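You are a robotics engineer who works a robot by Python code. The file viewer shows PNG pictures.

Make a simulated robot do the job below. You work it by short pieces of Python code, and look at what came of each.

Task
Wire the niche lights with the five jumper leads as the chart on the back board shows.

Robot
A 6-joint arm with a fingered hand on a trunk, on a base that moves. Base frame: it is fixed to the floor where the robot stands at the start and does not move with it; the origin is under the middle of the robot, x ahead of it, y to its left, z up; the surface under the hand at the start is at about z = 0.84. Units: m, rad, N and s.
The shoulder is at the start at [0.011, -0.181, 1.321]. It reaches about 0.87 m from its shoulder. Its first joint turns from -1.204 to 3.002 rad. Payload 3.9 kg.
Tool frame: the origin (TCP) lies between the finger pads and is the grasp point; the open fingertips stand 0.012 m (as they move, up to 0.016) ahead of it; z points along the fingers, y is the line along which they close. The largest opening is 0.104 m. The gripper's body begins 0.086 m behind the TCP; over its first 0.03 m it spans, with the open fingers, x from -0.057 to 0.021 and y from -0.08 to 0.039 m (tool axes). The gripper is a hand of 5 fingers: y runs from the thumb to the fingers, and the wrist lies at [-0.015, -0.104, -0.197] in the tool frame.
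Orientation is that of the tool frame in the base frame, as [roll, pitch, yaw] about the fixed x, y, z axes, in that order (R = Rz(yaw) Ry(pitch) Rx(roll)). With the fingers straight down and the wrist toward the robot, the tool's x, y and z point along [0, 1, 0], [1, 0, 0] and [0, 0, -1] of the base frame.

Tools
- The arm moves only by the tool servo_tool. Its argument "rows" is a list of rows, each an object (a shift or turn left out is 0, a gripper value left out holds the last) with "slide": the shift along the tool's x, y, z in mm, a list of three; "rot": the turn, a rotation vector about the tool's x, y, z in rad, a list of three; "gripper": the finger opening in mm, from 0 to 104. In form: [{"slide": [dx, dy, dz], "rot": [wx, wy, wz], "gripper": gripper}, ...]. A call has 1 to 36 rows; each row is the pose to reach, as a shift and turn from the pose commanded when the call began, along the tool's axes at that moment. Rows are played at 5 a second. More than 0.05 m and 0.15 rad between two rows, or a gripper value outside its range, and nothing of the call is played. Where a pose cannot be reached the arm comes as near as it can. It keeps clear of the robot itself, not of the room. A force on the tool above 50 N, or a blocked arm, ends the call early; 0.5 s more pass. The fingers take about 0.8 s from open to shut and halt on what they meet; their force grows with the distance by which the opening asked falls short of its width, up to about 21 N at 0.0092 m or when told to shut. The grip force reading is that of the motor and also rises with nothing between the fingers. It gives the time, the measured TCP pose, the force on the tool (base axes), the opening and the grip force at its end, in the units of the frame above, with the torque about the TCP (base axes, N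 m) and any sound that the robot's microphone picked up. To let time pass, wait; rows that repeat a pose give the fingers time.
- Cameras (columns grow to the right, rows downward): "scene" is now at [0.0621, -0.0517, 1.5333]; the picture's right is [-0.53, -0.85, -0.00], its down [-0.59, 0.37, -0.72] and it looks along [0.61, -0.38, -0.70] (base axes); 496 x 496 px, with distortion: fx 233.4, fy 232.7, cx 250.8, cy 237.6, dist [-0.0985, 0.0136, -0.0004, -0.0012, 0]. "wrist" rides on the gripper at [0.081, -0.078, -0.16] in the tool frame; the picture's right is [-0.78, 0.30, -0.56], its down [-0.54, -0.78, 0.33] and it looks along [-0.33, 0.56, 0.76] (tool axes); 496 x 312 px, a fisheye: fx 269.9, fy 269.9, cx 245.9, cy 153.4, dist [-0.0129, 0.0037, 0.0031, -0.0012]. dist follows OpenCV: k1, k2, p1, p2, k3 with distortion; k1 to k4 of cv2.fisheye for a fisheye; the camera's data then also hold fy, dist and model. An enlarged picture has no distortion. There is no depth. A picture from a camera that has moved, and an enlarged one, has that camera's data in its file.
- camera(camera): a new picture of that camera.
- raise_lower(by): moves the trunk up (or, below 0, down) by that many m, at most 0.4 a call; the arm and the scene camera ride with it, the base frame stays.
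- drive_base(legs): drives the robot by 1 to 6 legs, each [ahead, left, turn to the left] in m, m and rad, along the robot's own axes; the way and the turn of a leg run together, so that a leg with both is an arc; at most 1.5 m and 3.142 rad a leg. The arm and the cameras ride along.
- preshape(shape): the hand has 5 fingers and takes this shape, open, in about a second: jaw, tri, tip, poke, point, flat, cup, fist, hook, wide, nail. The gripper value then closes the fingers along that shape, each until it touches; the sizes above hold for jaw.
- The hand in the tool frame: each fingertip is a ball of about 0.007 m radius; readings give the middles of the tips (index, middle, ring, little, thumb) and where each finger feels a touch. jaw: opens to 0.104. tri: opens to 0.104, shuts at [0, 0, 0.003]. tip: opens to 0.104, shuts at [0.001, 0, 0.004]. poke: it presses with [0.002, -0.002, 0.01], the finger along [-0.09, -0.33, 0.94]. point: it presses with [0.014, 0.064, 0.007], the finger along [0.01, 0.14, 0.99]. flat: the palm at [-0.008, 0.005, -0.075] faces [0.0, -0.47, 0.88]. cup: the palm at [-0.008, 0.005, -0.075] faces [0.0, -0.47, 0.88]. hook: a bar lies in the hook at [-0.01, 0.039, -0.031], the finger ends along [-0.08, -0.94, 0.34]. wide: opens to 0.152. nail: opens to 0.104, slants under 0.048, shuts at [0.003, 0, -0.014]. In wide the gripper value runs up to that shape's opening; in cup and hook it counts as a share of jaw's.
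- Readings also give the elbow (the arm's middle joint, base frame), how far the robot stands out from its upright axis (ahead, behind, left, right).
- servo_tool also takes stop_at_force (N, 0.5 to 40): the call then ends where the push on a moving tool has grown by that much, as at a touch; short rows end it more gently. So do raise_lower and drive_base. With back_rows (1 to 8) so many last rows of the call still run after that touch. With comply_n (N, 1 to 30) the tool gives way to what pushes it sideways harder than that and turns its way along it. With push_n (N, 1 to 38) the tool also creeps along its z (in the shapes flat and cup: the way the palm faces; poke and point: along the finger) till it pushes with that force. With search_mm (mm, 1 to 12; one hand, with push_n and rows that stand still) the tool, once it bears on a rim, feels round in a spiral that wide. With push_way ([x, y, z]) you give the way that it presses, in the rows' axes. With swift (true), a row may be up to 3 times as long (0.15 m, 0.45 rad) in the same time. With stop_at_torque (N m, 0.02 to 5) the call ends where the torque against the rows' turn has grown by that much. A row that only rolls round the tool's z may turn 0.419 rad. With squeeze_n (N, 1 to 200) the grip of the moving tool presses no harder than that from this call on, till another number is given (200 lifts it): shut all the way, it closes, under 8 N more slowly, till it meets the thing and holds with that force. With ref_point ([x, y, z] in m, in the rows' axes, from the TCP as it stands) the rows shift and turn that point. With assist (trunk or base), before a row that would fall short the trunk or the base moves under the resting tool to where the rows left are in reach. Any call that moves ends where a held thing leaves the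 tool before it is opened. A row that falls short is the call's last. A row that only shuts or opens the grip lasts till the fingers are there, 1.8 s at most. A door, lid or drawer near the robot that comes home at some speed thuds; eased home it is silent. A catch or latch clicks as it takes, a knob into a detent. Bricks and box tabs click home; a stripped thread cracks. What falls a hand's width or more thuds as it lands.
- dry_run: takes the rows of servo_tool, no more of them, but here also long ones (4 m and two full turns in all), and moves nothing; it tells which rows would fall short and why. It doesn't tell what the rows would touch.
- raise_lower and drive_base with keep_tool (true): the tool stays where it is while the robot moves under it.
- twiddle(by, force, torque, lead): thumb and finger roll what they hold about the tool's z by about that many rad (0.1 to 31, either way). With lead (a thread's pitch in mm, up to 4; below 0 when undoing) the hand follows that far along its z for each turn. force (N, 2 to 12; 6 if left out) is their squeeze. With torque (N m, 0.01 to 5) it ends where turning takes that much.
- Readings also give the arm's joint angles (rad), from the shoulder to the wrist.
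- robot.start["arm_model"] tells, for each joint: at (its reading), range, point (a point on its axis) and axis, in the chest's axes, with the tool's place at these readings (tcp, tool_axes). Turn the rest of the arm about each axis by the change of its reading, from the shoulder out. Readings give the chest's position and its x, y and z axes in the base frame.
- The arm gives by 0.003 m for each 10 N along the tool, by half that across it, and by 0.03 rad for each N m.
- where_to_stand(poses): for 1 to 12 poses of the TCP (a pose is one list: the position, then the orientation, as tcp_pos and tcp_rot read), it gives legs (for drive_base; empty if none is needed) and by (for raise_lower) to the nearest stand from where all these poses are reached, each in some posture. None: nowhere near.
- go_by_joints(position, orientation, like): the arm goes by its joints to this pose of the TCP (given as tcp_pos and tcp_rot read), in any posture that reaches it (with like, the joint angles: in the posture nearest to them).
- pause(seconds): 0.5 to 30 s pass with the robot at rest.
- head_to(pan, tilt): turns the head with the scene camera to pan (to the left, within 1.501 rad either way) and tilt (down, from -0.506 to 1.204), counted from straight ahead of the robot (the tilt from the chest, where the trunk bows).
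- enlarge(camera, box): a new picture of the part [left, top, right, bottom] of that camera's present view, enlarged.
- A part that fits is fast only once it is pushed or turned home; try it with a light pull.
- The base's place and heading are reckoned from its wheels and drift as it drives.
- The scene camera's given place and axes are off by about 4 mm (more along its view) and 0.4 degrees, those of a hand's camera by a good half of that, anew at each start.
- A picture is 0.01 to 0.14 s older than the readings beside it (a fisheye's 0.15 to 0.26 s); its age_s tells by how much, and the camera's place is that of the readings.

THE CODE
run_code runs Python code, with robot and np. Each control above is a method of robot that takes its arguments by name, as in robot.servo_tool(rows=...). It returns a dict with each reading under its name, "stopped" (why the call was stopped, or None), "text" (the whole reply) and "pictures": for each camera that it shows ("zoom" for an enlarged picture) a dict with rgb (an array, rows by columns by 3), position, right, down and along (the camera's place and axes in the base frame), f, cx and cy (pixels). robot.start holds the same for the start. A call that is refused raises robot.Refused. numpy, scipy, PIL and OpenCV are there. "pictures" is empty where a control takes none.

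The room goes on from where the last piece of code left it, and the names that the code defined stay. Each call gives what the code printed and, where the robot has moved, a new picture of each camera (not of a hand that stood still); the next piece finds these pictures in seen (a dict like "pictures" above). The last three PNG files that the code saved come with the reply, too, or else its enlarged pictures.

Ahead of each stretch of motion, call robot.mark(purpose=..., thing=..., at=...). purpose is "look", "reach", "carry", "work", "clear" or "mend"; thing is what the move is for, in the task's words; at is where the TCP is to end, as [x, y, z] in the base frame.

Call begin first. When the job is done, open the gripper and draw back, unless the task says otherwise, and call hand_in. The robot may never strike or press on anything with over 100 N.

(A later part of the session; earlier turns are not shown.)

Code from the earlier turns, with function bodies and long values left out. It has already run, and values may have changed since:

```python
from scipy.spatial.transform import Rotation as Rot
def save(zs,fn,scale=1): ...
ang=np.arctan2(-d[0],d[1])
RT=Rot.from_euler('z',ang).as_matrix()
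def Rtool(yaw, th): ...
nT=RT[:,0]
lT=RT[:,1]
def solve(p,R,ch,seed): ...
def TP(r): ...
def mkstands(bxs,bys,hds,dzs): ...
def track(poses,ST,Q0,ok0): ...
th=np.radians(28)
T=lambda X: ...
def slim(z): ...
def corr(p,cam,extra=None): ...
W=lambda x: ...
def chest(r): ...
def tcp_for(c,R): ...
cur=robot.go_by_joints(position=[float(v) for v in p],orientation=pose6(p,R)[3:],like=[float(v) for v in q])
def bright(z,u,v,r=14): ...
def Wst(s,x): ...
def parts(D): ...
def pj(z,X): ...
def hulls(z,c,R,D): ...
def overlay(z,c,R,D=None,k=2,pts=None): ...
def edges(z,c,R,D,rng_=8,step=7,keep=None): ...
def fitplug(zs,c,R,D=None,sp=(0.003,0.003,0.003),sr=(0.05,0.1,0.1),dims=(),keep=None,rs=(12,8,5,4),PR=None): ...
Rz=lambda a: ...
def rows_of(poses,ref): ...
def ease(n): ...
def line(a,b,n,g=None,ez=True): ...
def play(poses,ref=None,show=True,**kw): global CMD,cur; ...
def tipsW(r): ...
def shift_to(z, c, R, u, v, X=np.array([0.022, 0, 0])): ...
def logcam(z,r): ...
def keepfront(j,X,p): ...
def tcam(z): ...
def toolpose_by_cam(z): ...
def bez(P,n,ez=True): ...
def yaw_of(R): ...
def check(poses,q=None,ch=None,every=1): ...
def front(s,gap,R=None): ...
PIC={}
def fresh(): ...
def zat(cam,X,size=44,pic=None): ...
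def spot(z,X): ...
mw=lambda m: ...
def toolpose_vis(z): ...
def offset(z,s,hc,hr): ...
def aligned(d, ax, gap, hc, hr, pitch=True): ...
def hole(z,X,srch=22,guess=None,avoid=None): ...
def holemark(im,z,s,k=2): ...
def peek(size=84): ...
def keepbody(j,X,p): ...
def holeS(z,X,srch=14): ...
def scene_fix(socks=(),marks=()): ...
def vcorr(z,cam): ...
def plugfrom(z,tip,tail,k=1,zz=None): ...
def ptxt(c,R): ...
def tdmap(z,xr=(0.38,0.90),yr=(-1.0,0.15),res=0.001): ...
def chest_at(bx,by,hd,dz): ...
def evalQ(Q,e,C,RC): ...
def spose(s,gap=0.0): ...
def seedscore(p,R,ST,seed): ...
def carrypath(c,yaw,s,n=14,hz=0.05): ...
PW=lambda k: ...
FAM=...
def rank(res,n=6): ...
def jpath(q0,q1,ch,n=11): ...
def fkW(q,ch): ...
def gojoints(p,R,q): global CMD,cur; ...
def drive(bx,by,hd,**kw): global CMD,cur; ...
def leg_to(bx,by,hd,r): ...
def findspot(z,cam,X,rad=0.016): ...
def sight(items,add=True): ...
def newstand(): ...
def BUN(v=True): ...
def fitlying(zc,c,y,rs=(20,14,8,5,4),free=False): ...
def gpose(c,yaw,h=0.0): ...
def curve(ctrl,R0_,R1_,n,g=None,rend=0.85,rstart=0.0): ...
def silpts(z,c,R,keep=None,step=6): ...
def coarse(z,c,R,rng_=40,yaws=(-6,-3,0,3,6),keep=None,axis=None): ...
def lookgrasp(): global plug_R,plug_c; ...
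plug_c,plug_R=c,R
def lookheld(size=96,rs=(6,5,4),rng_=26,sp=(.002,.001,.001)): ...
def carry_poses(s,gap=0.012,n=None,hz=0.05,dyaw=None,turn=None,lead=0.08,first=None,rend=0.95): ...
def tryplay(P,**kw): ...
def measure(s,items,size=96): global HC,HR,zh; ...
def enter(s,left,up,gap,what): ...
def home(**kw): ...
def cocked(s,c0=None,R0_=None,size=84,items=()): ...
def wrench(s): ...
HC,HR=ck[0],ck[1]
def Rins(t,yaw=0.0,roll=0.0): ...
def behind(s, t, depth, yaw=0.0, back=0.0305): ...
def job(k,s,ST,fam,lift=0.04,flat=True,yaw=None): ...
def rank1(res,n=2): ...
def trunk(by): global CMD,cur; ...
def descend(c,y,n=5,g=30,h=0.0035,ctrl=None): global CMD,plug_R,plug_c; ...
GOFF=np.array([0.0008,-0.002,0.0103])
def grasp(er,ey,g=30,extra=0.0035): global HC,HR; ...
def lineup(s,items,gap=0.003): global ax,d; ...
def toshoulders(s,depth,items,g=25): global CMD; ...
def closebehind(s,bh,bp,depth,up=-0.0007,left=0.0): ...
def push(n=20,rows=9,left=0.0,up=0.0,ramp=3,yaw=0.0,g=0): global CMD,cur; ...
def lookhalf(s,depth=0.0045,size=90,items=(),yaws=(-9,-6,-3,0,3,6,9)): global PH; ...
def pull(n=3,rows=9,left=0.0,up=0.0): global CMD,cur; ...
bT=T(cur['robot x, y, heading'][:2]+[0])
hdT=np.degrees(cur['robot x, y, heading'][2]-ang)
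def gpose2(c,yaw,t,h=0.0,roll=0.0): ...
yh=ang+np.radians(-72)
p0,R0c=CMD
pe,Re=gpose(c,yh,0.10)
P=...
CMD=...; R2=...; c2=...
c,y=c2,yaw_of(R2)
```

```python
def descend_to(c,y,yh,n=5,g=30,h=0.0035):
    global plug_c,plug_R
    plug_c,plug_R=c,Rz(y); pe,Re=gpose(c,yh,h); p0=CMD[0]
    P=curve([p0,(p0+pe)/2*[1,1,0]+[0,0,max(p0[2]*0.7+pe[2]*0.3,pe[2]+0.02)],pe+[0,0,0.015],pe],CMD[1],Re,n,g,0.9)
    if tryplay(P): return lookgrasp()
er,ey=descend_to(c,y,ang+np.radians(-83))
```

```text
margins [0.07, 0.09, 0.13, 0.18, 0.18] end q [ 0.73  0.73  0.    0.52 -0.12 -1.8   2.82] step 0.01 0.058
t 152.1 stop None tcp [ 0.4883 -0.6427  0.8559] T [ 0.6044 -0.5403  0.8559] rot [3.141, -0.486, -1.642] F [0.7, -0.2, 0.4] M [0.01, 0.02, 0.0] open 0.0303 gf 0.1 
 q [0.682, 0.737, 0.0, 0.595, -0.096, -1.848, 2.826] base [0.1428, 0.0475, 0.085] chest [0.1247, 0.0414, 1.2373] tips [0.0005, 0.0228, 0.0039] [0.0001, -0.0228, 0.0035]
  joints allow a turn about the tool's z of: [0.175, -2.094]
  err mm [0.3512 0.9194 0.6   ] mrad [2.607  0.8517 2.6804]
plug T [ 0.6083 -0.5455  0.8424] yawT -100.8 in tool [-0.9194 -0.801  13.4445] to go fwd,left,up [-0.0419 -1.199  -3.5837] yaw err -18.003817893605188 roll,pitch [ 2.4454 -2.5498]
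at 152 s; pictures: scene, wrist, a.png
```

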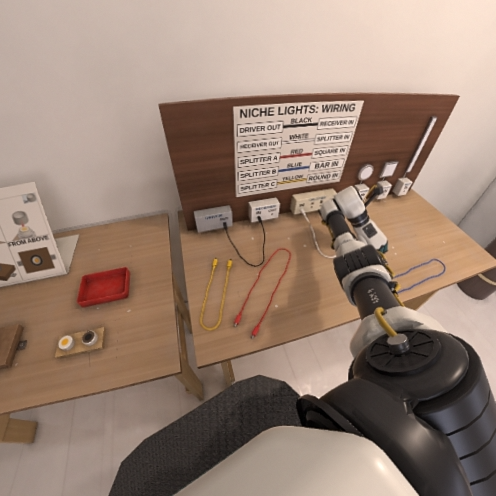

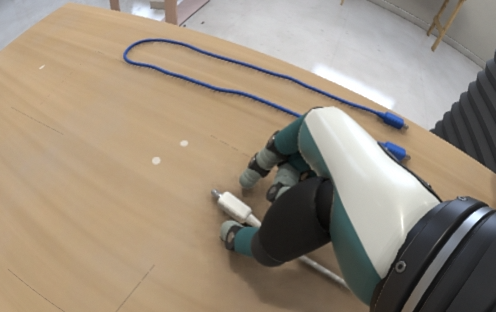

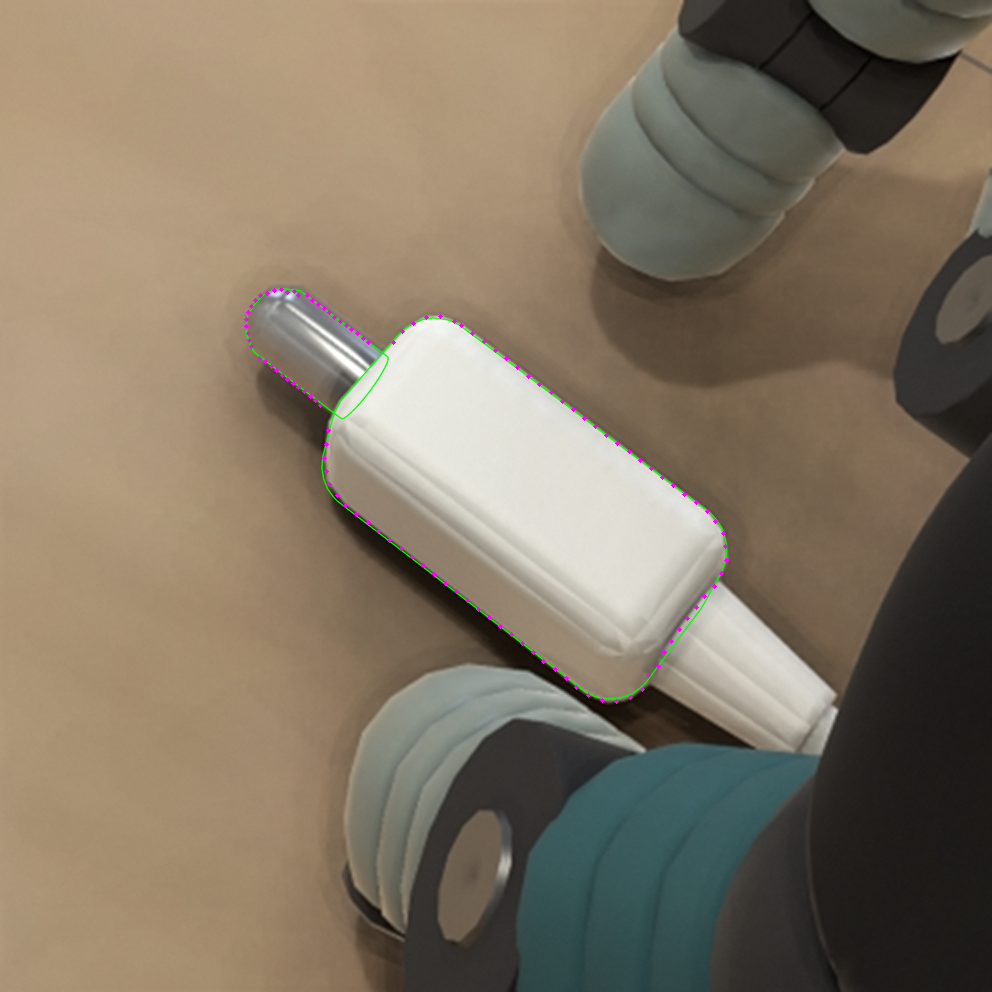

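```python
def findheld(yaws=tuple(range(-26,9,2)),size=96):
    global HC,HR
    fresh(); p,R=toolpose_by_cam(PIC['wrist']); z=zat('wrist',p+R@(HC+0.008*HR[:,0]),size); zt_=tcam(z)
    c,Rr=coarse(zt_,HC,Rtool(0,th).T,30,yaws,keepfront)
    c,Rr,_,pts=fitplug(zt_,c,Rr,sp=(.002,.001,.001),sr=(0.05,0.06,.06),rs=(6,5,4),keep=keepfront)
    HC,HR=c,Rr; print('held c',c*1000,'roll,pitch,yaw deg',np.degrees(Rot.from_matrix(Rtool(0,th)@Rr).as_euler('xyz')))
    save(overlay(zt_,c,Rr,pts=pts[0]),'a.png')
def grasp_obl(er,g=30,extra=0.0035):
    global HC,HR
    p0,R0c=CMD; Ry=Rz(yaw_of(R0c)); lat=Ry@np.array([er[0],er[1],0])
    zs=np.arange(0.0015,-er[2]+extra,0.001)
    play([(p0+lat*min(1,(i+1)/2)-[0,0,dz],R0c,g) for i,dz in enumerate(zs)],stop_at_force=1.8)
    p0,R0c=CMD; p0=p0+[0,0,0.0003]
    play([(p0,R0c,0),(p0,R0c,0)])
    HC=GOFF.copy(); HR=Rtool(0,th).T; findheld()
grasp_obl(er)
```

```text
t 153.8 stop stopped in row 6: the force on the tool changed by as much as was asked; the commanded pose now lies on the row's line, as far along as the tool got tcp [ 0.487  -0.6435  0.8518] T [ 0.6032 -0.5413  0.8518] rot [-3.14, -0.486, -1.643] F [0.0, 1.7, 2.3] M [0.01, -0.06, -0.05] open 0.0287 gf 0.0 
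 q [0.674, 0.737, 0.0, 0.6, -0.089, -1.845, 2.829] base [0.1428, 0.0475, 0.085] chest [0.1244, 0.0419, 1.2374] tips [0.0005, 0.0228, 0.0039] [-0.0004, -0.0224, 0.003]
  touch: [-, -, -, -, [-0.0048, -0.0235, 0.0115]] | joints allow a turn about the tool's z of: [0.175, -2.094] | stopped in row 6: the force on the tool changed by as much as was asked; the commanded pose now lies on the row's line, as far along as the tool got
  err mm [ 0.4274 -0.0143  3.    ] mrad [ 2.8447 -1.0659  2.7037]
t 155.7 stop None tcp [ 0.4872 -0.6436  0.8515] T [ 0.6035 -0.5414  0.8515] rot [3.141, -0.486, -1.642] F [-0.8, -0.3, 0.3] M [0.05, -0.02, 0.01] open 0.0099 gf 9.7 
 q [0.675, 0.737, 0.0, 0.599, -0.091, -1.845, 2.829] base [0.1428, 0.0475, 0.085] chest [0.1247, 0.0415, 1.2373] tips [0.0013, 0.0113, 0.004] [0.0001, -0.0116, 0.002]
  touch: [[0.0012, 0.0073, 0.004], -, -, -, [-0.0016, -0.0057, 0.0036]] | joints allow a turn about the tool's z of: [0.175, -2.094]
  err mm [ 0.2157 -0.0591 -0.6   ] mrad [-0.2402  1.9173 -0.0207]
held c [-0.777   0.8522  7.9063] roll,pitch,yaw deg [ 0.0861  0.1448 -5.543 ]
at 156 s; pictures: scene, wrist, a.png
```

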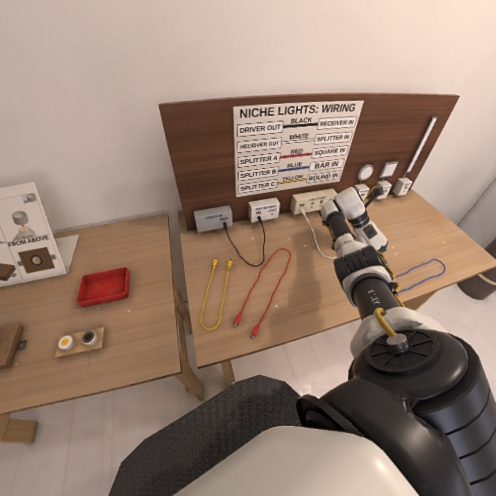

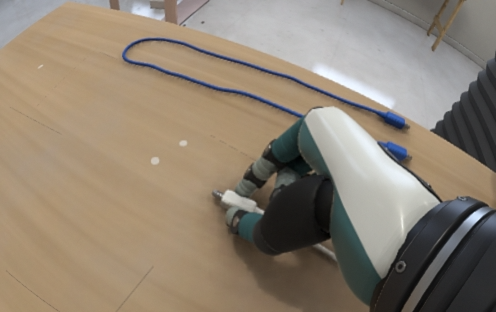

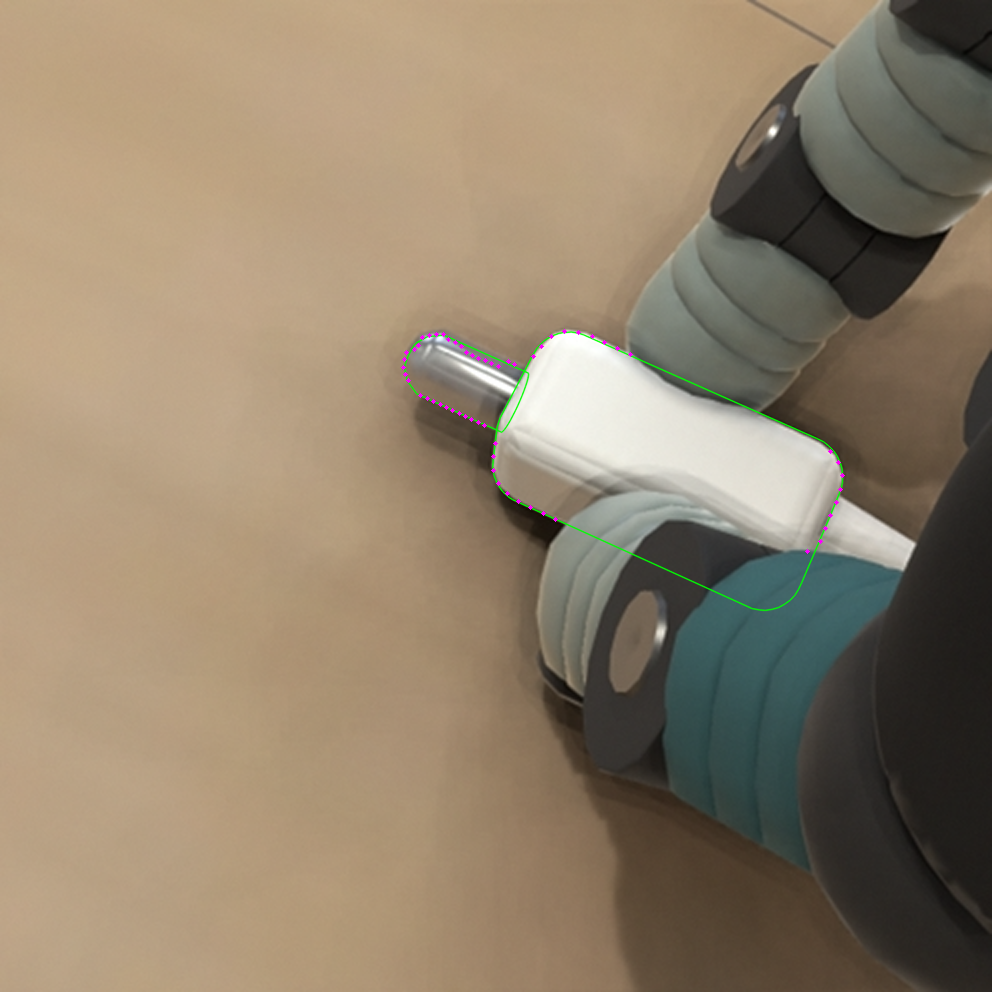

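```python
P=carry_poses('rout',gap=0.010,hz=0.07,lead=0.13,first=0.05*lT)
check(P); print(robot.dry_run(rows=rows_of(P,CMD))['text'])
for p,R,g in P[::2]: print(T(p).round(3),np.degrees(yaw_of(R)-ang).round(0))
for dz in [-0.08,-0.05,-0.02,0.01]:
    ch=chest_at(bT[0],bT[1],np.radians(hdT),dz)
    print(dz); check([P[-1],P[-1],spose('rout',-0.012),behind('rout',np.radians(50),0.003),behind('rout',np.radians(50),0.02)],q=[0.26,0.49,0,1.13,-0.51,-0.89,2.40],ch=ch)
zt_=zat('scene',W([0.66,-0.25,0.84]),220)
save(tdmap(corr(zt_,'scene'),yr=(-0.6,0.15)),'b.png')
```

```text
margins [0.17, 0.09, 0.04, -1.0, -1.0, -1.0, -1.0, -1.0, 0.02, 0.1, 0.18, 0.27, 0.35, 0.43, 0.5, 0.54, 0.57] end q [ 0.53  0.3   0.    1.31 -0.43 -1.44  1.8 ] step 0.038 0.135
would fall short: row 4, 5, 6, 7, 8, 9, 10 (row 4: joint 5 at its end (1 is at the shoulder); short by 0.011 m and 0.052 rad; another posture of the arm reaches the last pose; with assist the robot looks for a place from which the rows are in reach)
fingertips at the last pose, as now bent (base frame): [[0.753, -0.392, 0.886], [0.719, -0.374, 0.934], [0.7, -0.369, 0.933], [0.688, -0.367, 0.933], [0.753, -0.37, 0.888]]
[ 0.603 -0.537  0.857] -83.0
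[ 0.606 -0.518  0.872] -75.0
[ 0.615 -0.478  0.887] -63.0
[ 0.635 -0.419  0.897] -49.0
[ 0.666 -0.35   0.9  ] -34.0
[ 0.706 -0.29   0.898] -19.0
[ 0.749 -0.251  0.894] -6.0
[ 0.785 -0.234  0.891] 4.0
[ 0.809 -0.231  0.889] 6.0
-0.08
margins [0.58, 0.58, 0.59, 0.68, 0.68] end q [ 0.4   0.28  0.    1.3  -0.65 -1.14  2.26] step 0.374 1.543
-0.05
margins [0.66, 0.66, 0.66, 0.67, 0.66] end q [ 0.39  0.26  0.    1.2  -0.7  -1.06  2.33] step 0.374 1.543
-0.02
margins [0.67, 0.67, 0.65, 0.59, 0.58] end q [ 0.38  0.25  0.    1.08 -0.76 -0.98  2.42] step 0.374 1.543
0.01
margins [0.65, 0.65, 0.52, 0.5, 0.48] end q [ 0.39  0.24  0.    0.95 -0.83 -0.9   2.53] step 0.374 1.543
at 156 s; pictures: scene, wrist, b.png
```

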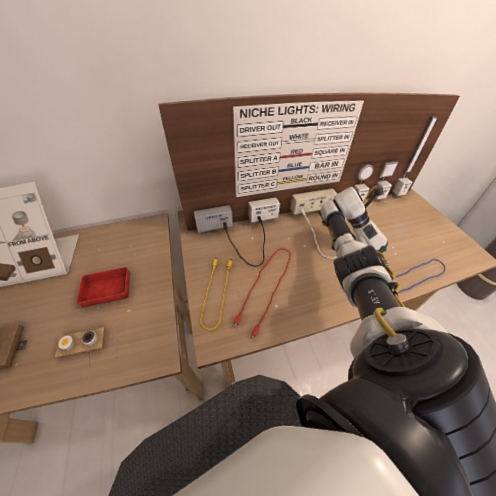

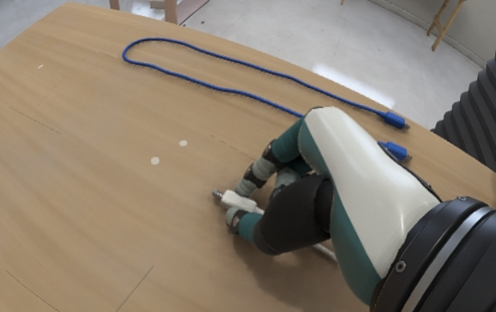

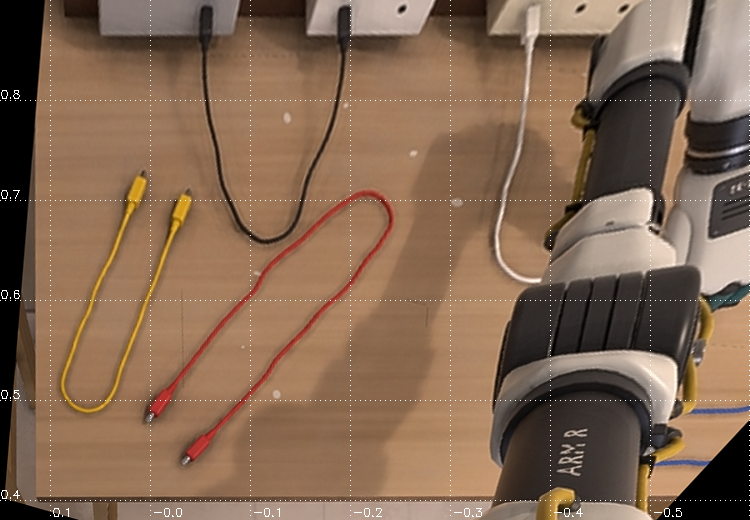

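```python
def bump(P,deg,peak=0.4):
    n=len(P); out=[]
    for i,(p,R,g) in enumerate(P):
        t=(i+1)/n; u=0.5*t/peak if t<peak else 0.5+0.5*(t-peak)/(1-peak)
        out.append((p,Rtool(yaw_of(R),th+np.radians(deg)*np.sin(np.pi*u)**2),g))
    return out
P=bump(carry_poses('rout',gap=0.010,n=18,hz=0.055,lead=0.13,first=0.04*lT+0.01*nT),11,0.35)
robot.mark(purpose='carry',thing='white lead plug to RECEIVER OUT',at=[float(v) for v in P[-1][0]])
if tryplay(P):
    findheld(tuple(range(-14,11,2)))
    d,ax=measure('rout',['A','B'])
```

```text
margins [0.17, 0.12, 0.08, 0.06, 0.05, 0.04, 0.05, 0.08, 0.11, 0.17, 0.23, 0.29, 0.35, 0.41, 0.47, 0.52, 0.55, 0.57] end q [ 0.53  0.3   0.    1.31 -0.43 -1.44  1.8 ] step 0.036 0.129
t 160.3 stop None tcp [ 0.7512 -0.3797  0.8886] T [ 0.8109 -0.231   0.8886] rot [3.138, -0.491, -0.1] F [-1.3, -0.1, 0.6] M [0.01, 0.0, 0.03] open 0.0089 gf 9.9 
 q [0.531, 0.29, 0.0, 1.318, -0.445, -1.447, 1.803] base [0.1428, 0.0475, 0.085] chest [0.1256, 0.0427, 1.238] tips [0.0013, 0.0113, 0.004] [0.0019, -0.0108, 0.0031]
  touch: [[0.0026, 0.0063, 0.0044], -, -, -, [0.0014, -0.0068, 0.003]] | joints allow a turn about the tool's z of: [1.571, -4.363]
  err mm [ 1.4958  0.0745 -0.5455] mrad [-2.933  -2.6026 -2.0984]
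held c [0.1643 0.6927 8.6028] roll,pitch,yaw deg [ 0.1118 -2.3316 -6.6191]
cost 99.9 n 137 maxres mm 0.38 sz 0.8831+-0.0011 zt 0.8381 sy [-0.0498 -0.1777 -0.2316 -0.3515 -0.3975 -0.4375 -0.4776 -0.6346 -0.7545 -0.8746]
 stand [-0.0004  0.0042 -0.1949] cams [[ 1.188  -5.0268  0.5378 -3.2559  0.6317  1.3563]
 [-0.817   0.1623 -2.3894  2.0688 -0.6159  0.0602]] max view [1.3111 1.3382 1.0448 2.2847 4.3669 6.8377]
held c [-0.204   0.7612  8.307 ] tip [19.7701  2.3409 17.3922] roll,pitch,yaw deg [ 0.702  -3.5325 -4.1255]
hole - tip (ahead,left,up) mm [ 7.5302 -0.4634  0.935 ] plug axis yaw,pitch-up deg [1.143  3.6484]
at 162 s; pictures: scene, wrist, a.png
```

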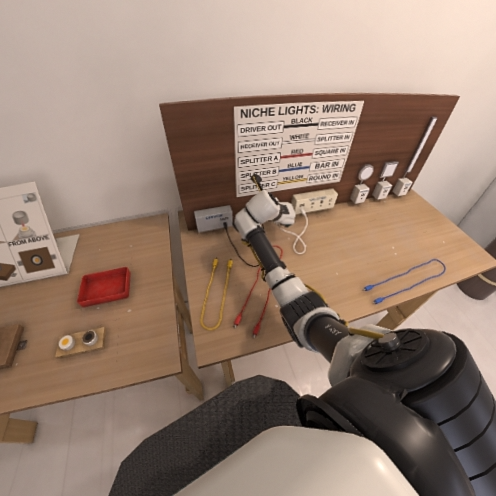

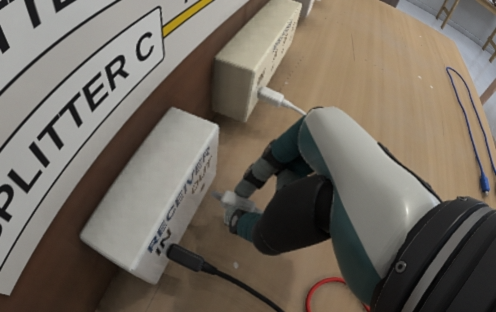

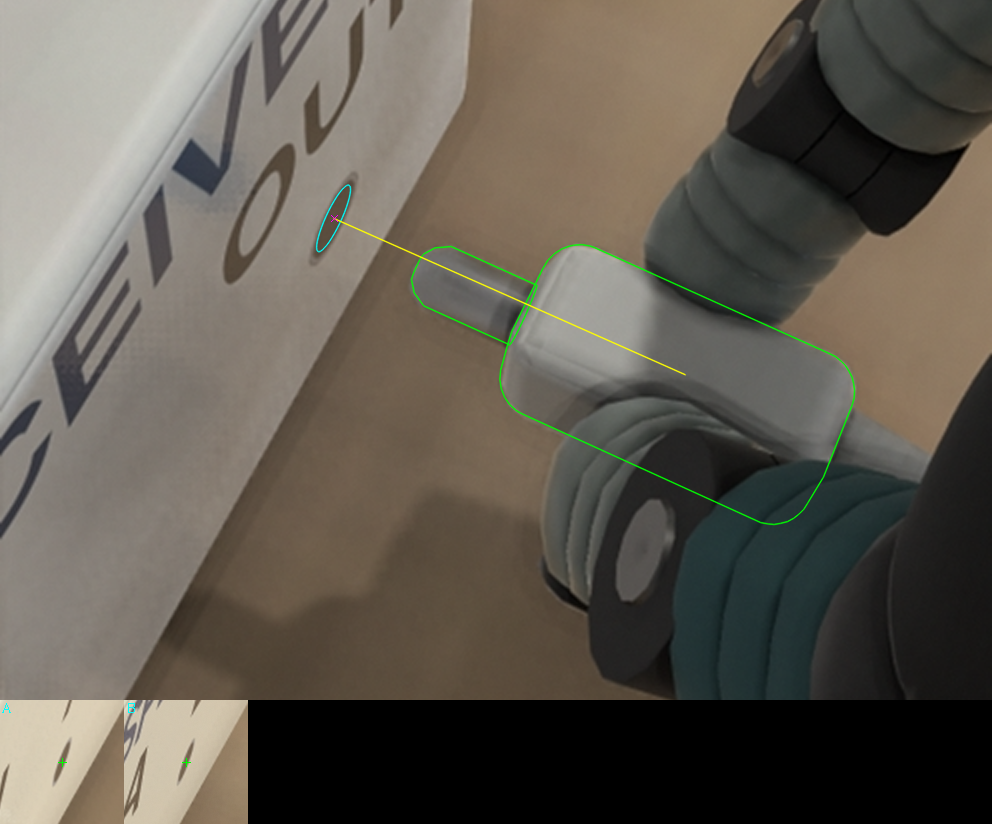

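```python
def enter2(s,what,f=7.0,pitch=0.5):
    p0,R0c=CMD; tipt=HC+0.022*HR[:,0]; tip=p0+R0c@tipt
    dy=-np.arctan2(ax[1],ax[0]); dp=np.arcsin(ax[2])*pitch
    Rn=Rot.from_rotvec(lT*dp).as_matrix()@Rz(dy)@R0c
    at=lambda gap:tip+RT@(d-np.array([gap,0,0]))-Rn@tipt
    g0=min(d[0]-0.001,0.004)
    P=line(CMD,(at(g0),Rn),2,0,False)+[(at(g),Rn,0) for g in np.arange(g0-0.0015,-0.0105,-0.0015)]
    robot.mark(purpose='work',thing=what,at=[float(v) for v in at(-0.009)])
    pb=TP(cur)[0]; play(P,stop_at_force=f); print('moved',RT.T@(TP(cur)[0]-pb)*1000,'F',RT.T@cur['wrist_force'])
    return cocked(s)
r=enter2('rout','white lead plug into RECEIVER OUT')
```

```text
t 164.6 stop stopped in row 11: the force on the tool changed by as much as was asked; the commanded pose now lies on the row's line, as far along as the tool got tcp [ 0.7636 -0.3844  0.891 ] T [ 0.8248 -0.2333  0.891 ] rot [-3.14, -0.452, -0.13] F [-5.0, -0.4, 0.7] M [0.0, 0.01, -0.03] open 0.0084 gf 20.7 
 q [0.613, 0.283, 0.0, 1.208, -0.454, -1.456, 1.796] base [0.1428, 0.0475, 0.085] chest [0.1247, 0.0422, 1.2381] tips [0.002, 0.0107, 0.0032] [0.0002, -0.0105, 0.0026]
  touch: [[0.0006, 0.0059, 0.003], -, -, -, [0.0003, -0.0056, 0.0018]] | joints allow a turn about the tool's z of: [1.222, -3.491] | stopped in row 11: the force on the tool changed by as much as was asked; the commanded pose now lies on the row's line, as far along as the tool got
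  err mm [-2.6683 -2.1875  0.1036] mrad [-1.3083  4.8637 -9.7163]
moved [13.0754 -2.21    2.4   ] F [-4.8279 -1.3606  0.7   ]
in tool [-1.2986  0.8033  7.4831] [ 0.9676 -2.2916  1.6288] axis yaw,pitch [5.4622 0.2411] centre - hole (T) mm [-19.0207  -3.1526   0.0805]
at 165 s; pictures: scene, wrist, a.png
```

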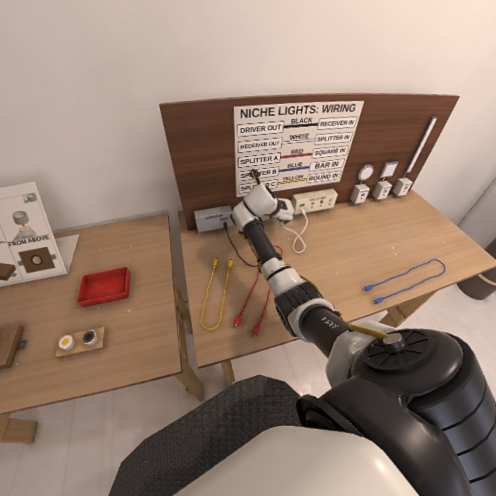

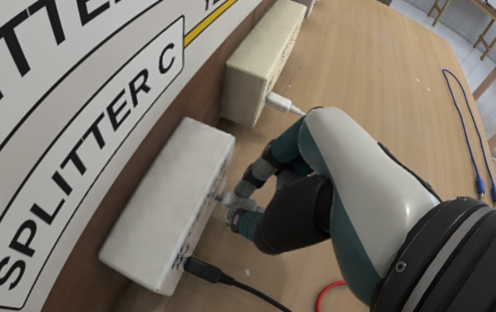

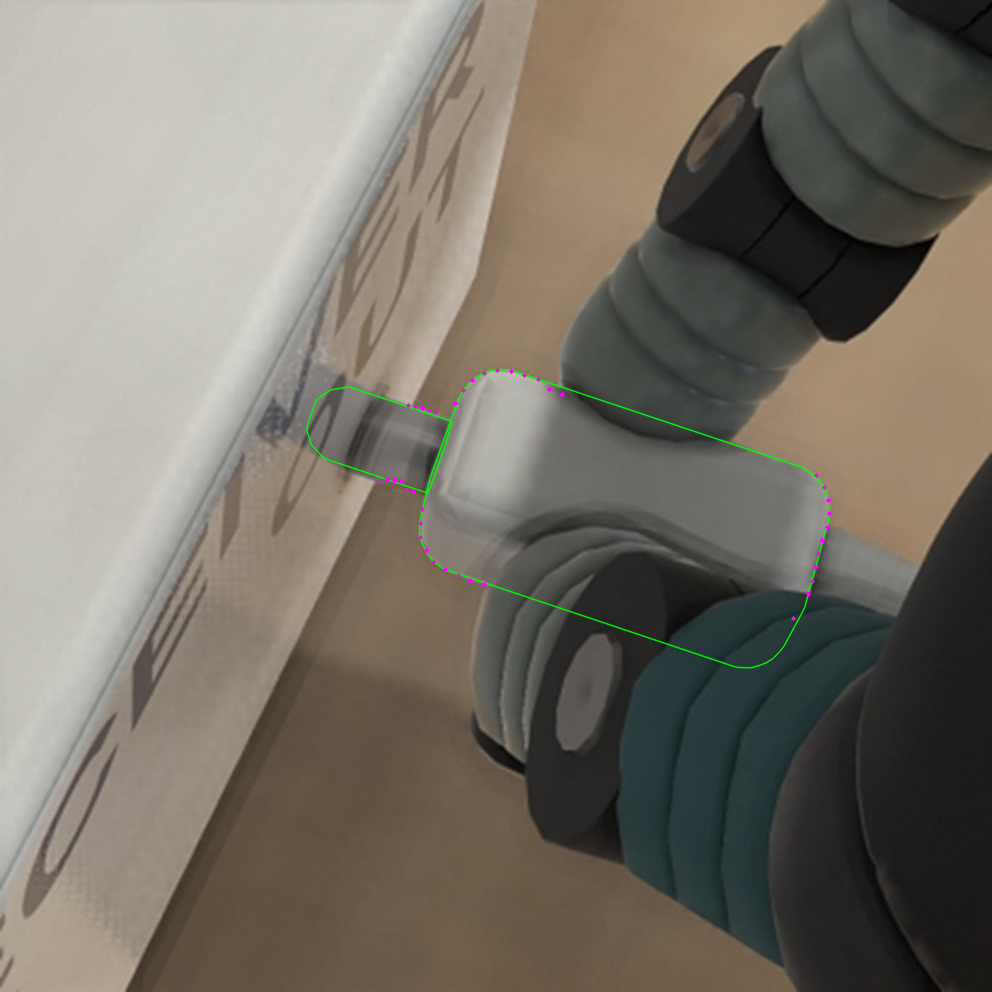

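```python
def regrip(s,depth,items,what,g=24,left=0.0,back=0.0335,dz=-0.0015):
    global CMD
    fresh(); CMD=toolpose_by_cam(PIC['wrist'])
    push(2.0,3,left=left,ramp=2)
    fresh(); p0,R0c=toolpose_by_cam(PIC['wrist']); CMD=(p0,R0c)
    tg=behind(s,np.radians(50),depth,back=back); tg=(tg[0]+[0,0,dz],tg[1])
    robot.mark(purpose='reach',thing=what,at=[float(v) for v in tg[0]])
    P=[(p0,R0c,g)]+line(CMD,tg,5,g)
    if tryplay(P): return lookhalf(s,depth,items=items)
bh,rl=regrip('rout',0.003,['A','B'],'back of the white plug at RECEIVER OUT',left=0.001)
```

```text
t 165.4 stop None tcp [ 0.7634 -0.3819  0.892 ] T [ 0.8241 -0.2309  0.892 ] rot [-3.139, -0.454, -0.128] F [-4.7, -1.6, -0.2] M [0.0, 0.02, -0.03] open 0.0083 gf 21.2 
 q [0.611, 0.279, 0.0, 1.211, -0.457, -1.459, 1.796] base [0.1428, 0.0475, 0.085] chest [0.1247, 0.0421, 1.2381] tips [0.002, 0.0107, 0.0032] [0.0005, -0.0109, 0.0029]
  touch: [[0.0012, 0.006, 0.0041], -, -, -, [0.0015, -0.0065, 0.0028]] | joints allow a turn about the tool's z of: [1.222, -3.491]
moved [-0.6803  2.414   1.    ] F [-4.3012 -2.4798 -0.2   ]
margins [0.56, 0.59, 0.64, 0.69, 0.69, 0.69] end q [ 0.31  0.29  0.    1.42 -0.63 -1.18  2.25] step 0.006 0.115
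t 167.6 stop None tcp [ 0.7424 -0.3795  0.8866] T [ 0.803  -0.2326  0.8866] rot [3.136, -0.877, -0.186] F [0.3, 0.1, 0.7] M [0.02, -0.02, -0.03] open 0.0268 gf 0.1 
 q [0.319, 0.276, 0.0, 1.426, -0.644, -1.183, 2.241] base [0.1428, 0.0475, 0.085] chest [0.1246, 0.0423, 1.2381] tips [0.0, 0.0191, 0.0044] [-0.0002, -0.02, 0.0035]
  joints allow a turn about the tool's z of: [1.222, -1.571]
  err mm [2.6722 0.2484 1.5294] mrad [-3.5663 -4.3512  4.5737]
plug centre - hole [-18.97    -0.3813   0.5983] yaw,pitch [ 2.5008 -0.3278] 
 relief - hole [-37.9516  -1.2103   0.707 ] balls - hole [-38.1132   0.6261  -0.9266] by reading [-38.5188  -0.5295  -1.9226]
at 168 s; pictures: scene, wrist, a.png
```

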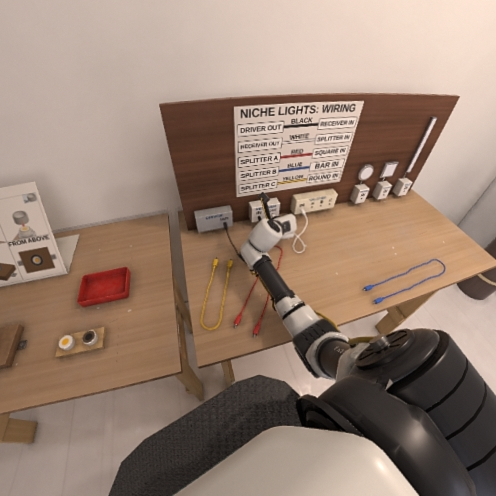

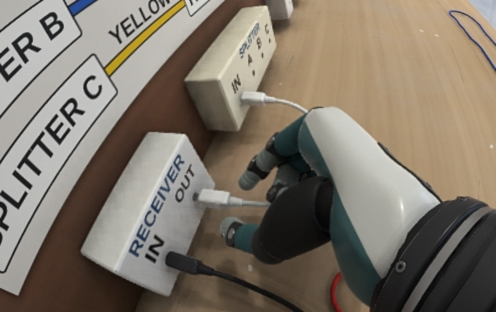

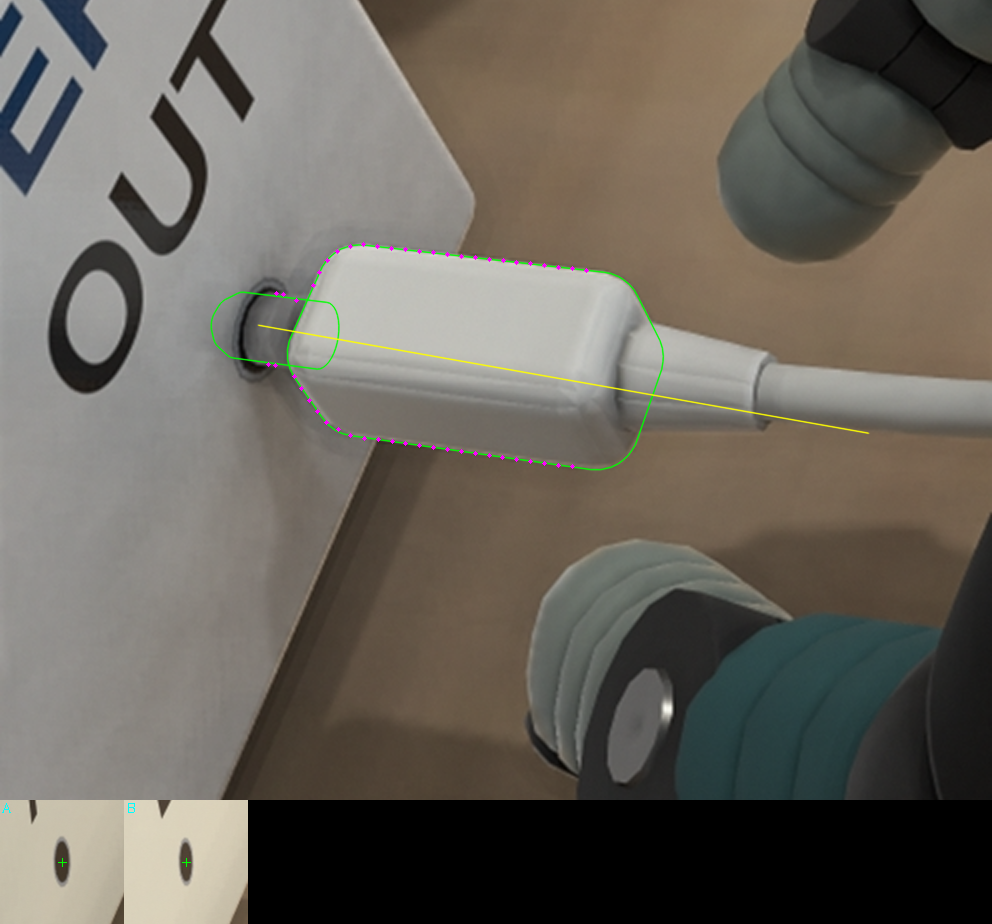

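```python
def closeon(bh,rl,back=0.001,dy=0.0005,dz=-0.0008):
    global CMD
    fresh(); p0,R0c=toolpose_by_cam(PIC['wrist']); CMD=(p0,R0c)
    e=rl+np.array([-back,dy,dz])-bh; sh=RT@e; print('shift',e*1000)
    play([(p0+sh*0.7,R0c,18),(p0+sh,R0c,10),(p0+sh,R0c,0),(p0+sh,R0c,0)])
    fresh(); CMD=toolpose_by_cam(PIC['wrist'])
    return 0.004<cur['opening']<0.0095
if closeon(bh,rl):
    robot.mark(purpose='work',thing='white lead plug into RECEIVER OUT',at=[float(v) for v in CMD[0]+0.009*nT])
    sn=push(26,10,left=0.005,up=0.002,ramp=6); print(sn); wrench('rout')
bh,rl=lookhalf('rout',0.009 if sn else 0.003)
```

```text
shift [-0.8384 -1.3364  0.8335]
t 170.0 stop None tcp [ 0.7415 -0.3809  0.8858] T [ 0.8024 -0.2342  0.8858] rot [3.134, -0.875, -0.186] F [-1.9, -0.3, -0.7] M [-0.01, -0.02, -0.04] open 0.006 gf 8.8 
 q [0.319, 0.279, 0.0, 1.428, -0.642, -1.183, 2.239] base [0.1428, 0.0475, 0.085] chest [0.1248, 0.0423, 1.2382] tips [0.002, 0.0072, 0.0035] [0.0001, -0.0092, 0.001]
  mean force: [-0.13, -0.09, 0.39] | touch: [[0.0005, 0.0018, 0.005], -, -, -, [0.0, -0.0025, 0.0041]] | joints allow a turn about the tool's z of: [1.222, -1.571]
  err mm [ 1.8483 -0.8791 -0.0558] mrad [-1.4368 -0.2401 -1.8324]
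t 172.2 stop None tcp [ 0.7514 -0.3788  0.8909] T [ 0.8117 -0.2302  0.8909] rot [3.129, -0.87, -0.191] F [-24.1, 3.9, 4.2] M [0.03, 0.02, -0.13] open 0.0057 gf 5.0 
 q [0.375, 0.265, 0.0, 1.358, -0.658, -1.178, 2.234] base [0.1426, 0.0475, 0.085] chest [0.1191, 0.0443, 1.2381] tips [0.0007, 0.0058, 0.003] [-0.001, -0.0079, 0.0023]
  mean force: [-20.77, 2.57, 3.56] | touch: [[0.0033, 0.0051, 0.0054], -, -, -, [-0.0017, -0.004, 0.0044]] | joints allow a turn about the tool's z of: [1.222, -1.396] | heard: snap
moved [9.3066 3.9757 5.1   ] F [-24.3992  -0.8364   4.2   ]
True
F [-24.4  -0.8   4.2] M about hole [ 0.035  0.074 -0.066]
plug centre - hole [-11.9838   0.0799   0.4047] yaw,pitch [ 0.2886 -0.1546] 
 relief - hole [-30.9835  -0.0157   0.4559] balls - hole [-27.6372   1.5654   3.5147] by reading [-30.8603   2.4684   3.1499]
at 172 s; pictures: scene, wrist, a.png
```

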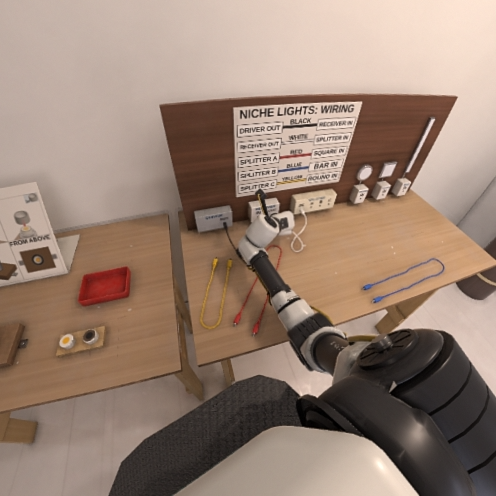

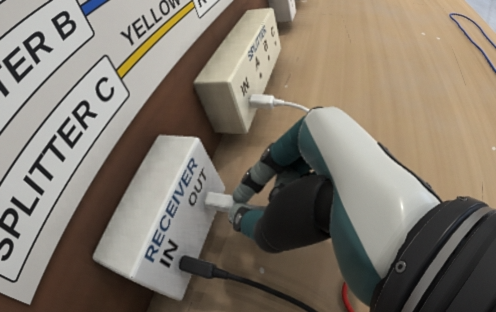

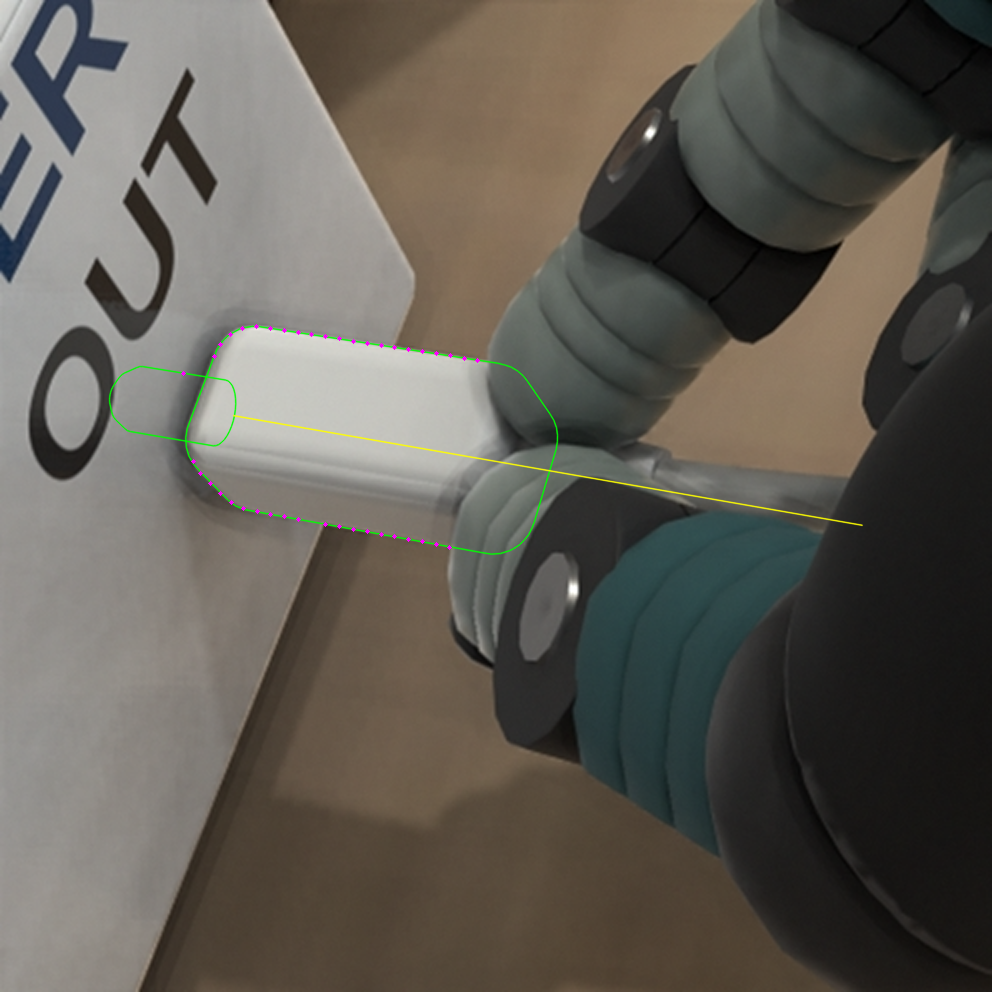

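```python
fresh(); CMD=toolpose_by_cam(PIC['wrist'])
robot.mark(purpose='work',thing='light pull on the white plug in RECEIVER OUT',at=[float(v) for v in CMD[0]-0.004*nT])
pull(3,7,left=-0.003,up=-0.001)
bh,rl=lookhalf('rout',0.009)
zr=zat('scene',W([0.475,-0.03,0.842]),60); save(zr,'b.png',1.5)
ST=mkstands([0.02,0.05,0.08,0.11,0.14],np.arange(-0.4,0.21,0.05),np.arange(-10,61,10),[0.03,-0.02,-0.05,-0.08])
r2A=job('r2','A',ST,'left'); rank([r2A],8)
c,y=PW('r1'); m0,Q0=seedscore(*gpose(c,y),ST,FAM['left']); m1,Q1=track([gpose(c,y,0.03),gpose(c,y,0.06)],ST,Q0,m0)
print('both'); rank([r2A,(m1,Q0,Q1)],10)
```

```text
t 173.9 stop None tcp [ 0.7447 -0.3783  0.8882] T [ 0.805  -0.231   0.8882] rot [3.137, -0.876, -0.186] F [1.8, -0.6, 2.2] M [-0.02, -0.01, 0.01] open 0.0046 gf 4.9 
 q [0.328, 0.276, 0.0, 1.421, -0.644, -1.183, 2.236] base [0.1427, 0.0475, 0.085] chest [0.1241, 0.0434, 1.2375] tips [0.0017, 0.0038, 0.0026] [0.0007, -0.0071, 0.0017]
  mean force: [1.45, -0.29, 2.02] | touch: [[-0.0008, 0.0003, 0.0061], -, -, -, [-0.0025, -0.0019, 0.0062]] | joints allow a turn about the tool's z of: [1.222, -1.571]
moved [-6.6701 -0.8057 -2.7   ] F [ 1.8821 -0.2404  2.2   ]
plug centre - hole [-14.0386   0.5632  -1.2066] yaw,pitch [-1.0091  1.9719] 
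 relief - hole [-33.0244   0.8976  -1.8604] balls - hole [-36.3927   1.3569   0.5708] by reading [-37.0541   2.3002   1.8222]
    [ 0.02 -0.3  50.   -0.08] 0.36 (array([ 0.1,  0.1,  2. ,  0.4, -1.3,  0.4]), array([ 0.7,  0.6,  0.9, -0.3, -1.5,  2.2]))
    [ 0.02 -0.2  40.   -0.05] 0.34 (array([-0. ,  0.2,  2. ,  0.6, -1.3,  0.2]), array([ 0.8,  0.5,  0.6, -0.4, -1.3,  2.2]))
    [ 0.02 -0.25 40.   -0.08] 0.34 (array([ 0.1,  0. ,  2. ,  0.5, -1.4,  0.2]), array([ 0.8,  0.5,  0.7, -0.4, -1.4,  2.2]))
    [ 0.05 -0.2  40.   -0.02] 0.34 (array([-0.1,  0.1,  2. ,  0.5, -1.2,  0.1]), array([ 0.6,  0.5,  0.8, -0.4, -1.3,  2.2]))
    [ 0.02 -0.3  50.   -0.05] 0.31 (array([ 0.1,  0.1,  1.9,  0.4, -1.3,  0.3]), array([ 0.7,  0.6,  0.7, -0.3, -1.4,  2.3]))
    [ 0.02 -0.35 50.   -0.05] 0.31 (array([ 0.2, -0. ,  1.8,  0.3, -1.3,  0.3]), array([ 0.8,  0.5,  0.6, -0.4, -1.4,  2.3]))
    [ 0.14 -0.05 20.    0.03] 0.31 (array([-0.3,  0.1,  2.1,  0.7, -1.3, -0.3]), array([ 0.5,  0.4,  0.8, -0.4, -1.1,  2.1]))
    [ 0.11 -0.1  30.    0.03] 0.31 (array([-0.3,  0.1,  2.1,  0.7, -1.2, -0.1]), array([ 0.5,  0.5,  0.9, -0.4, -1.2,  2.2]))
both
    [ 0.02 -0.3  50.   -0.08] 0.36 (array([ 0.1,  0.1,  2. ,  0.4, -1.3,  0.4]), array([ 0.7,  0.6,  0.9, -0.3, -1.5,  2.2])) (array([ 0.3,  0.2,  1.8,  0.6, -1.3,  0.2]), array([ 0.4,  0.2,  1.9,  0.6, -1.5,  0.3]))
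    [ 0.02 -0.2  40.   -0.05] 0.34 (array([-0. ,  0.2,  2. ,  0.6, -1.3,  0.2]), array([ 0.8,  0.5,  0.6, -0.4, -1.3,  2.2])) (array([ 0.2,  0.2,  1.8,  0.7, -1.4,  0. ]), array([ 0.3,  0.2,  1.9,  0.7, -1.5,  0.2]))
    [ 0.02 -0.25 40.   -0.08] 0.34 (array([ 0.1,  0. ,  2. ,  0.5, -1.4,  0.2]), array([ 0.8,  0.5,  0.7, -0.4, -1.4,  2.2])) (array([ 0.3,  0.1,  1.7,  0.6, -1.4,  0.1]), array([ 0.4,  0.1,  1.9,  0.6, -1.6,  0.2]))
    [ 0.05 -0.2  40.   -0.02] 0.34 (array([-0.1,  0.1,  2. ,  0.5, -1.2,  0.1]), array([ 0.6,  0.5,  0.8, -0.4, -1.3,  2.2])) (array([ 0.1,  0.1,  1.8,  0.7, -1.3,  0. ]), array([ 0.2,  0.2,  1.9,  0.7, -1.4,  0.1]))
    [ 0.02 -0.3  50.   -0.05] 0.31 (array([ 0.1,  0.1,  1.9,  0.4, -1.3,  0.3]), array([ 0.7,  0.6,  0.7, -0.3, -1.4,  2.3])) (array([ 0.3,  0.2,  1.7,  0.6, -1.3,  0.2]), array([ 0.3,  0.2,  1.8,  0.6, -1.4,  0.3]))
    [ 0.02 -0.35 50.   -0.05] 0.31 (array([ 0.2, -0. ,  1.8,  0.3, -1.3,  0.3]), array([ 0.8,  0.5,  0.6, -0.4, -1.4,  2.3])) (array([ 0.4,  0.1,  1.5,  0.5, -1.2,  0.1]), array([ 0.4,  0.1,  1.7,  0.5, -1.4,  0.2]))
    [ 0.14 -0.05 20.    0.03] 0.31 (array([-0.3,  0.1,  2.1,  0.7, -1.3, -0.3]), array([ 0.5,  0.4,  0.8, -0.4, -1.1,  2.1])) (array([-0.1,  0. ,  1.9,  0.7, -1.4, -0.4]), array([-0.1,  0. ,  2.1,  0.7, -1.6, -0.2]))
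    [ 0.11 -0.1  30.    0.03] 0.31 (array([-0.3,  0.1,  2.1,  0.7, -1.2, -0.1]), array([ 0.5,  0.5,  0.9, -0.4, -1.2,  2.2])) (array([-0.1,  0.1,  1.9,  0.7, -1.3, -0.2]), array([-0.1,  0.1,  2. ,  0.7, -1.4, -0.1]))
    [ 0.02 -0.35 50.   -0.08] 0.31 (array([ 0.2, -0. ,  1.9,  0.3, -1.3,  0.3]), array([ 0.8,  0.5,  0.7, -0.4, -1.5,  2.3])) (array([ 0.4,  0.1,  1.6,  0.5, -1.3,  0.2]), array([ 0.5,  0.1,  1.7,  0.5, -1.5,  0.2]))
    [ 0.08 -0.15 30.   -0.02] 0.31 (array([-0.1, -0. ,  2.1,  0.5, -1.4, -0. ]), array([ 0.6,  0.4,  0.8, -0.4, -1.3,  2.1])) (array([ 0.1, -0. ,  1.8,  0.6, -1.4, -0.1]), array([ 0.1, -0. ,  2. ,  0.6, -1.6, -0. ]))
at 174 s; pictures: scene, wrist, a.png, b.png
```

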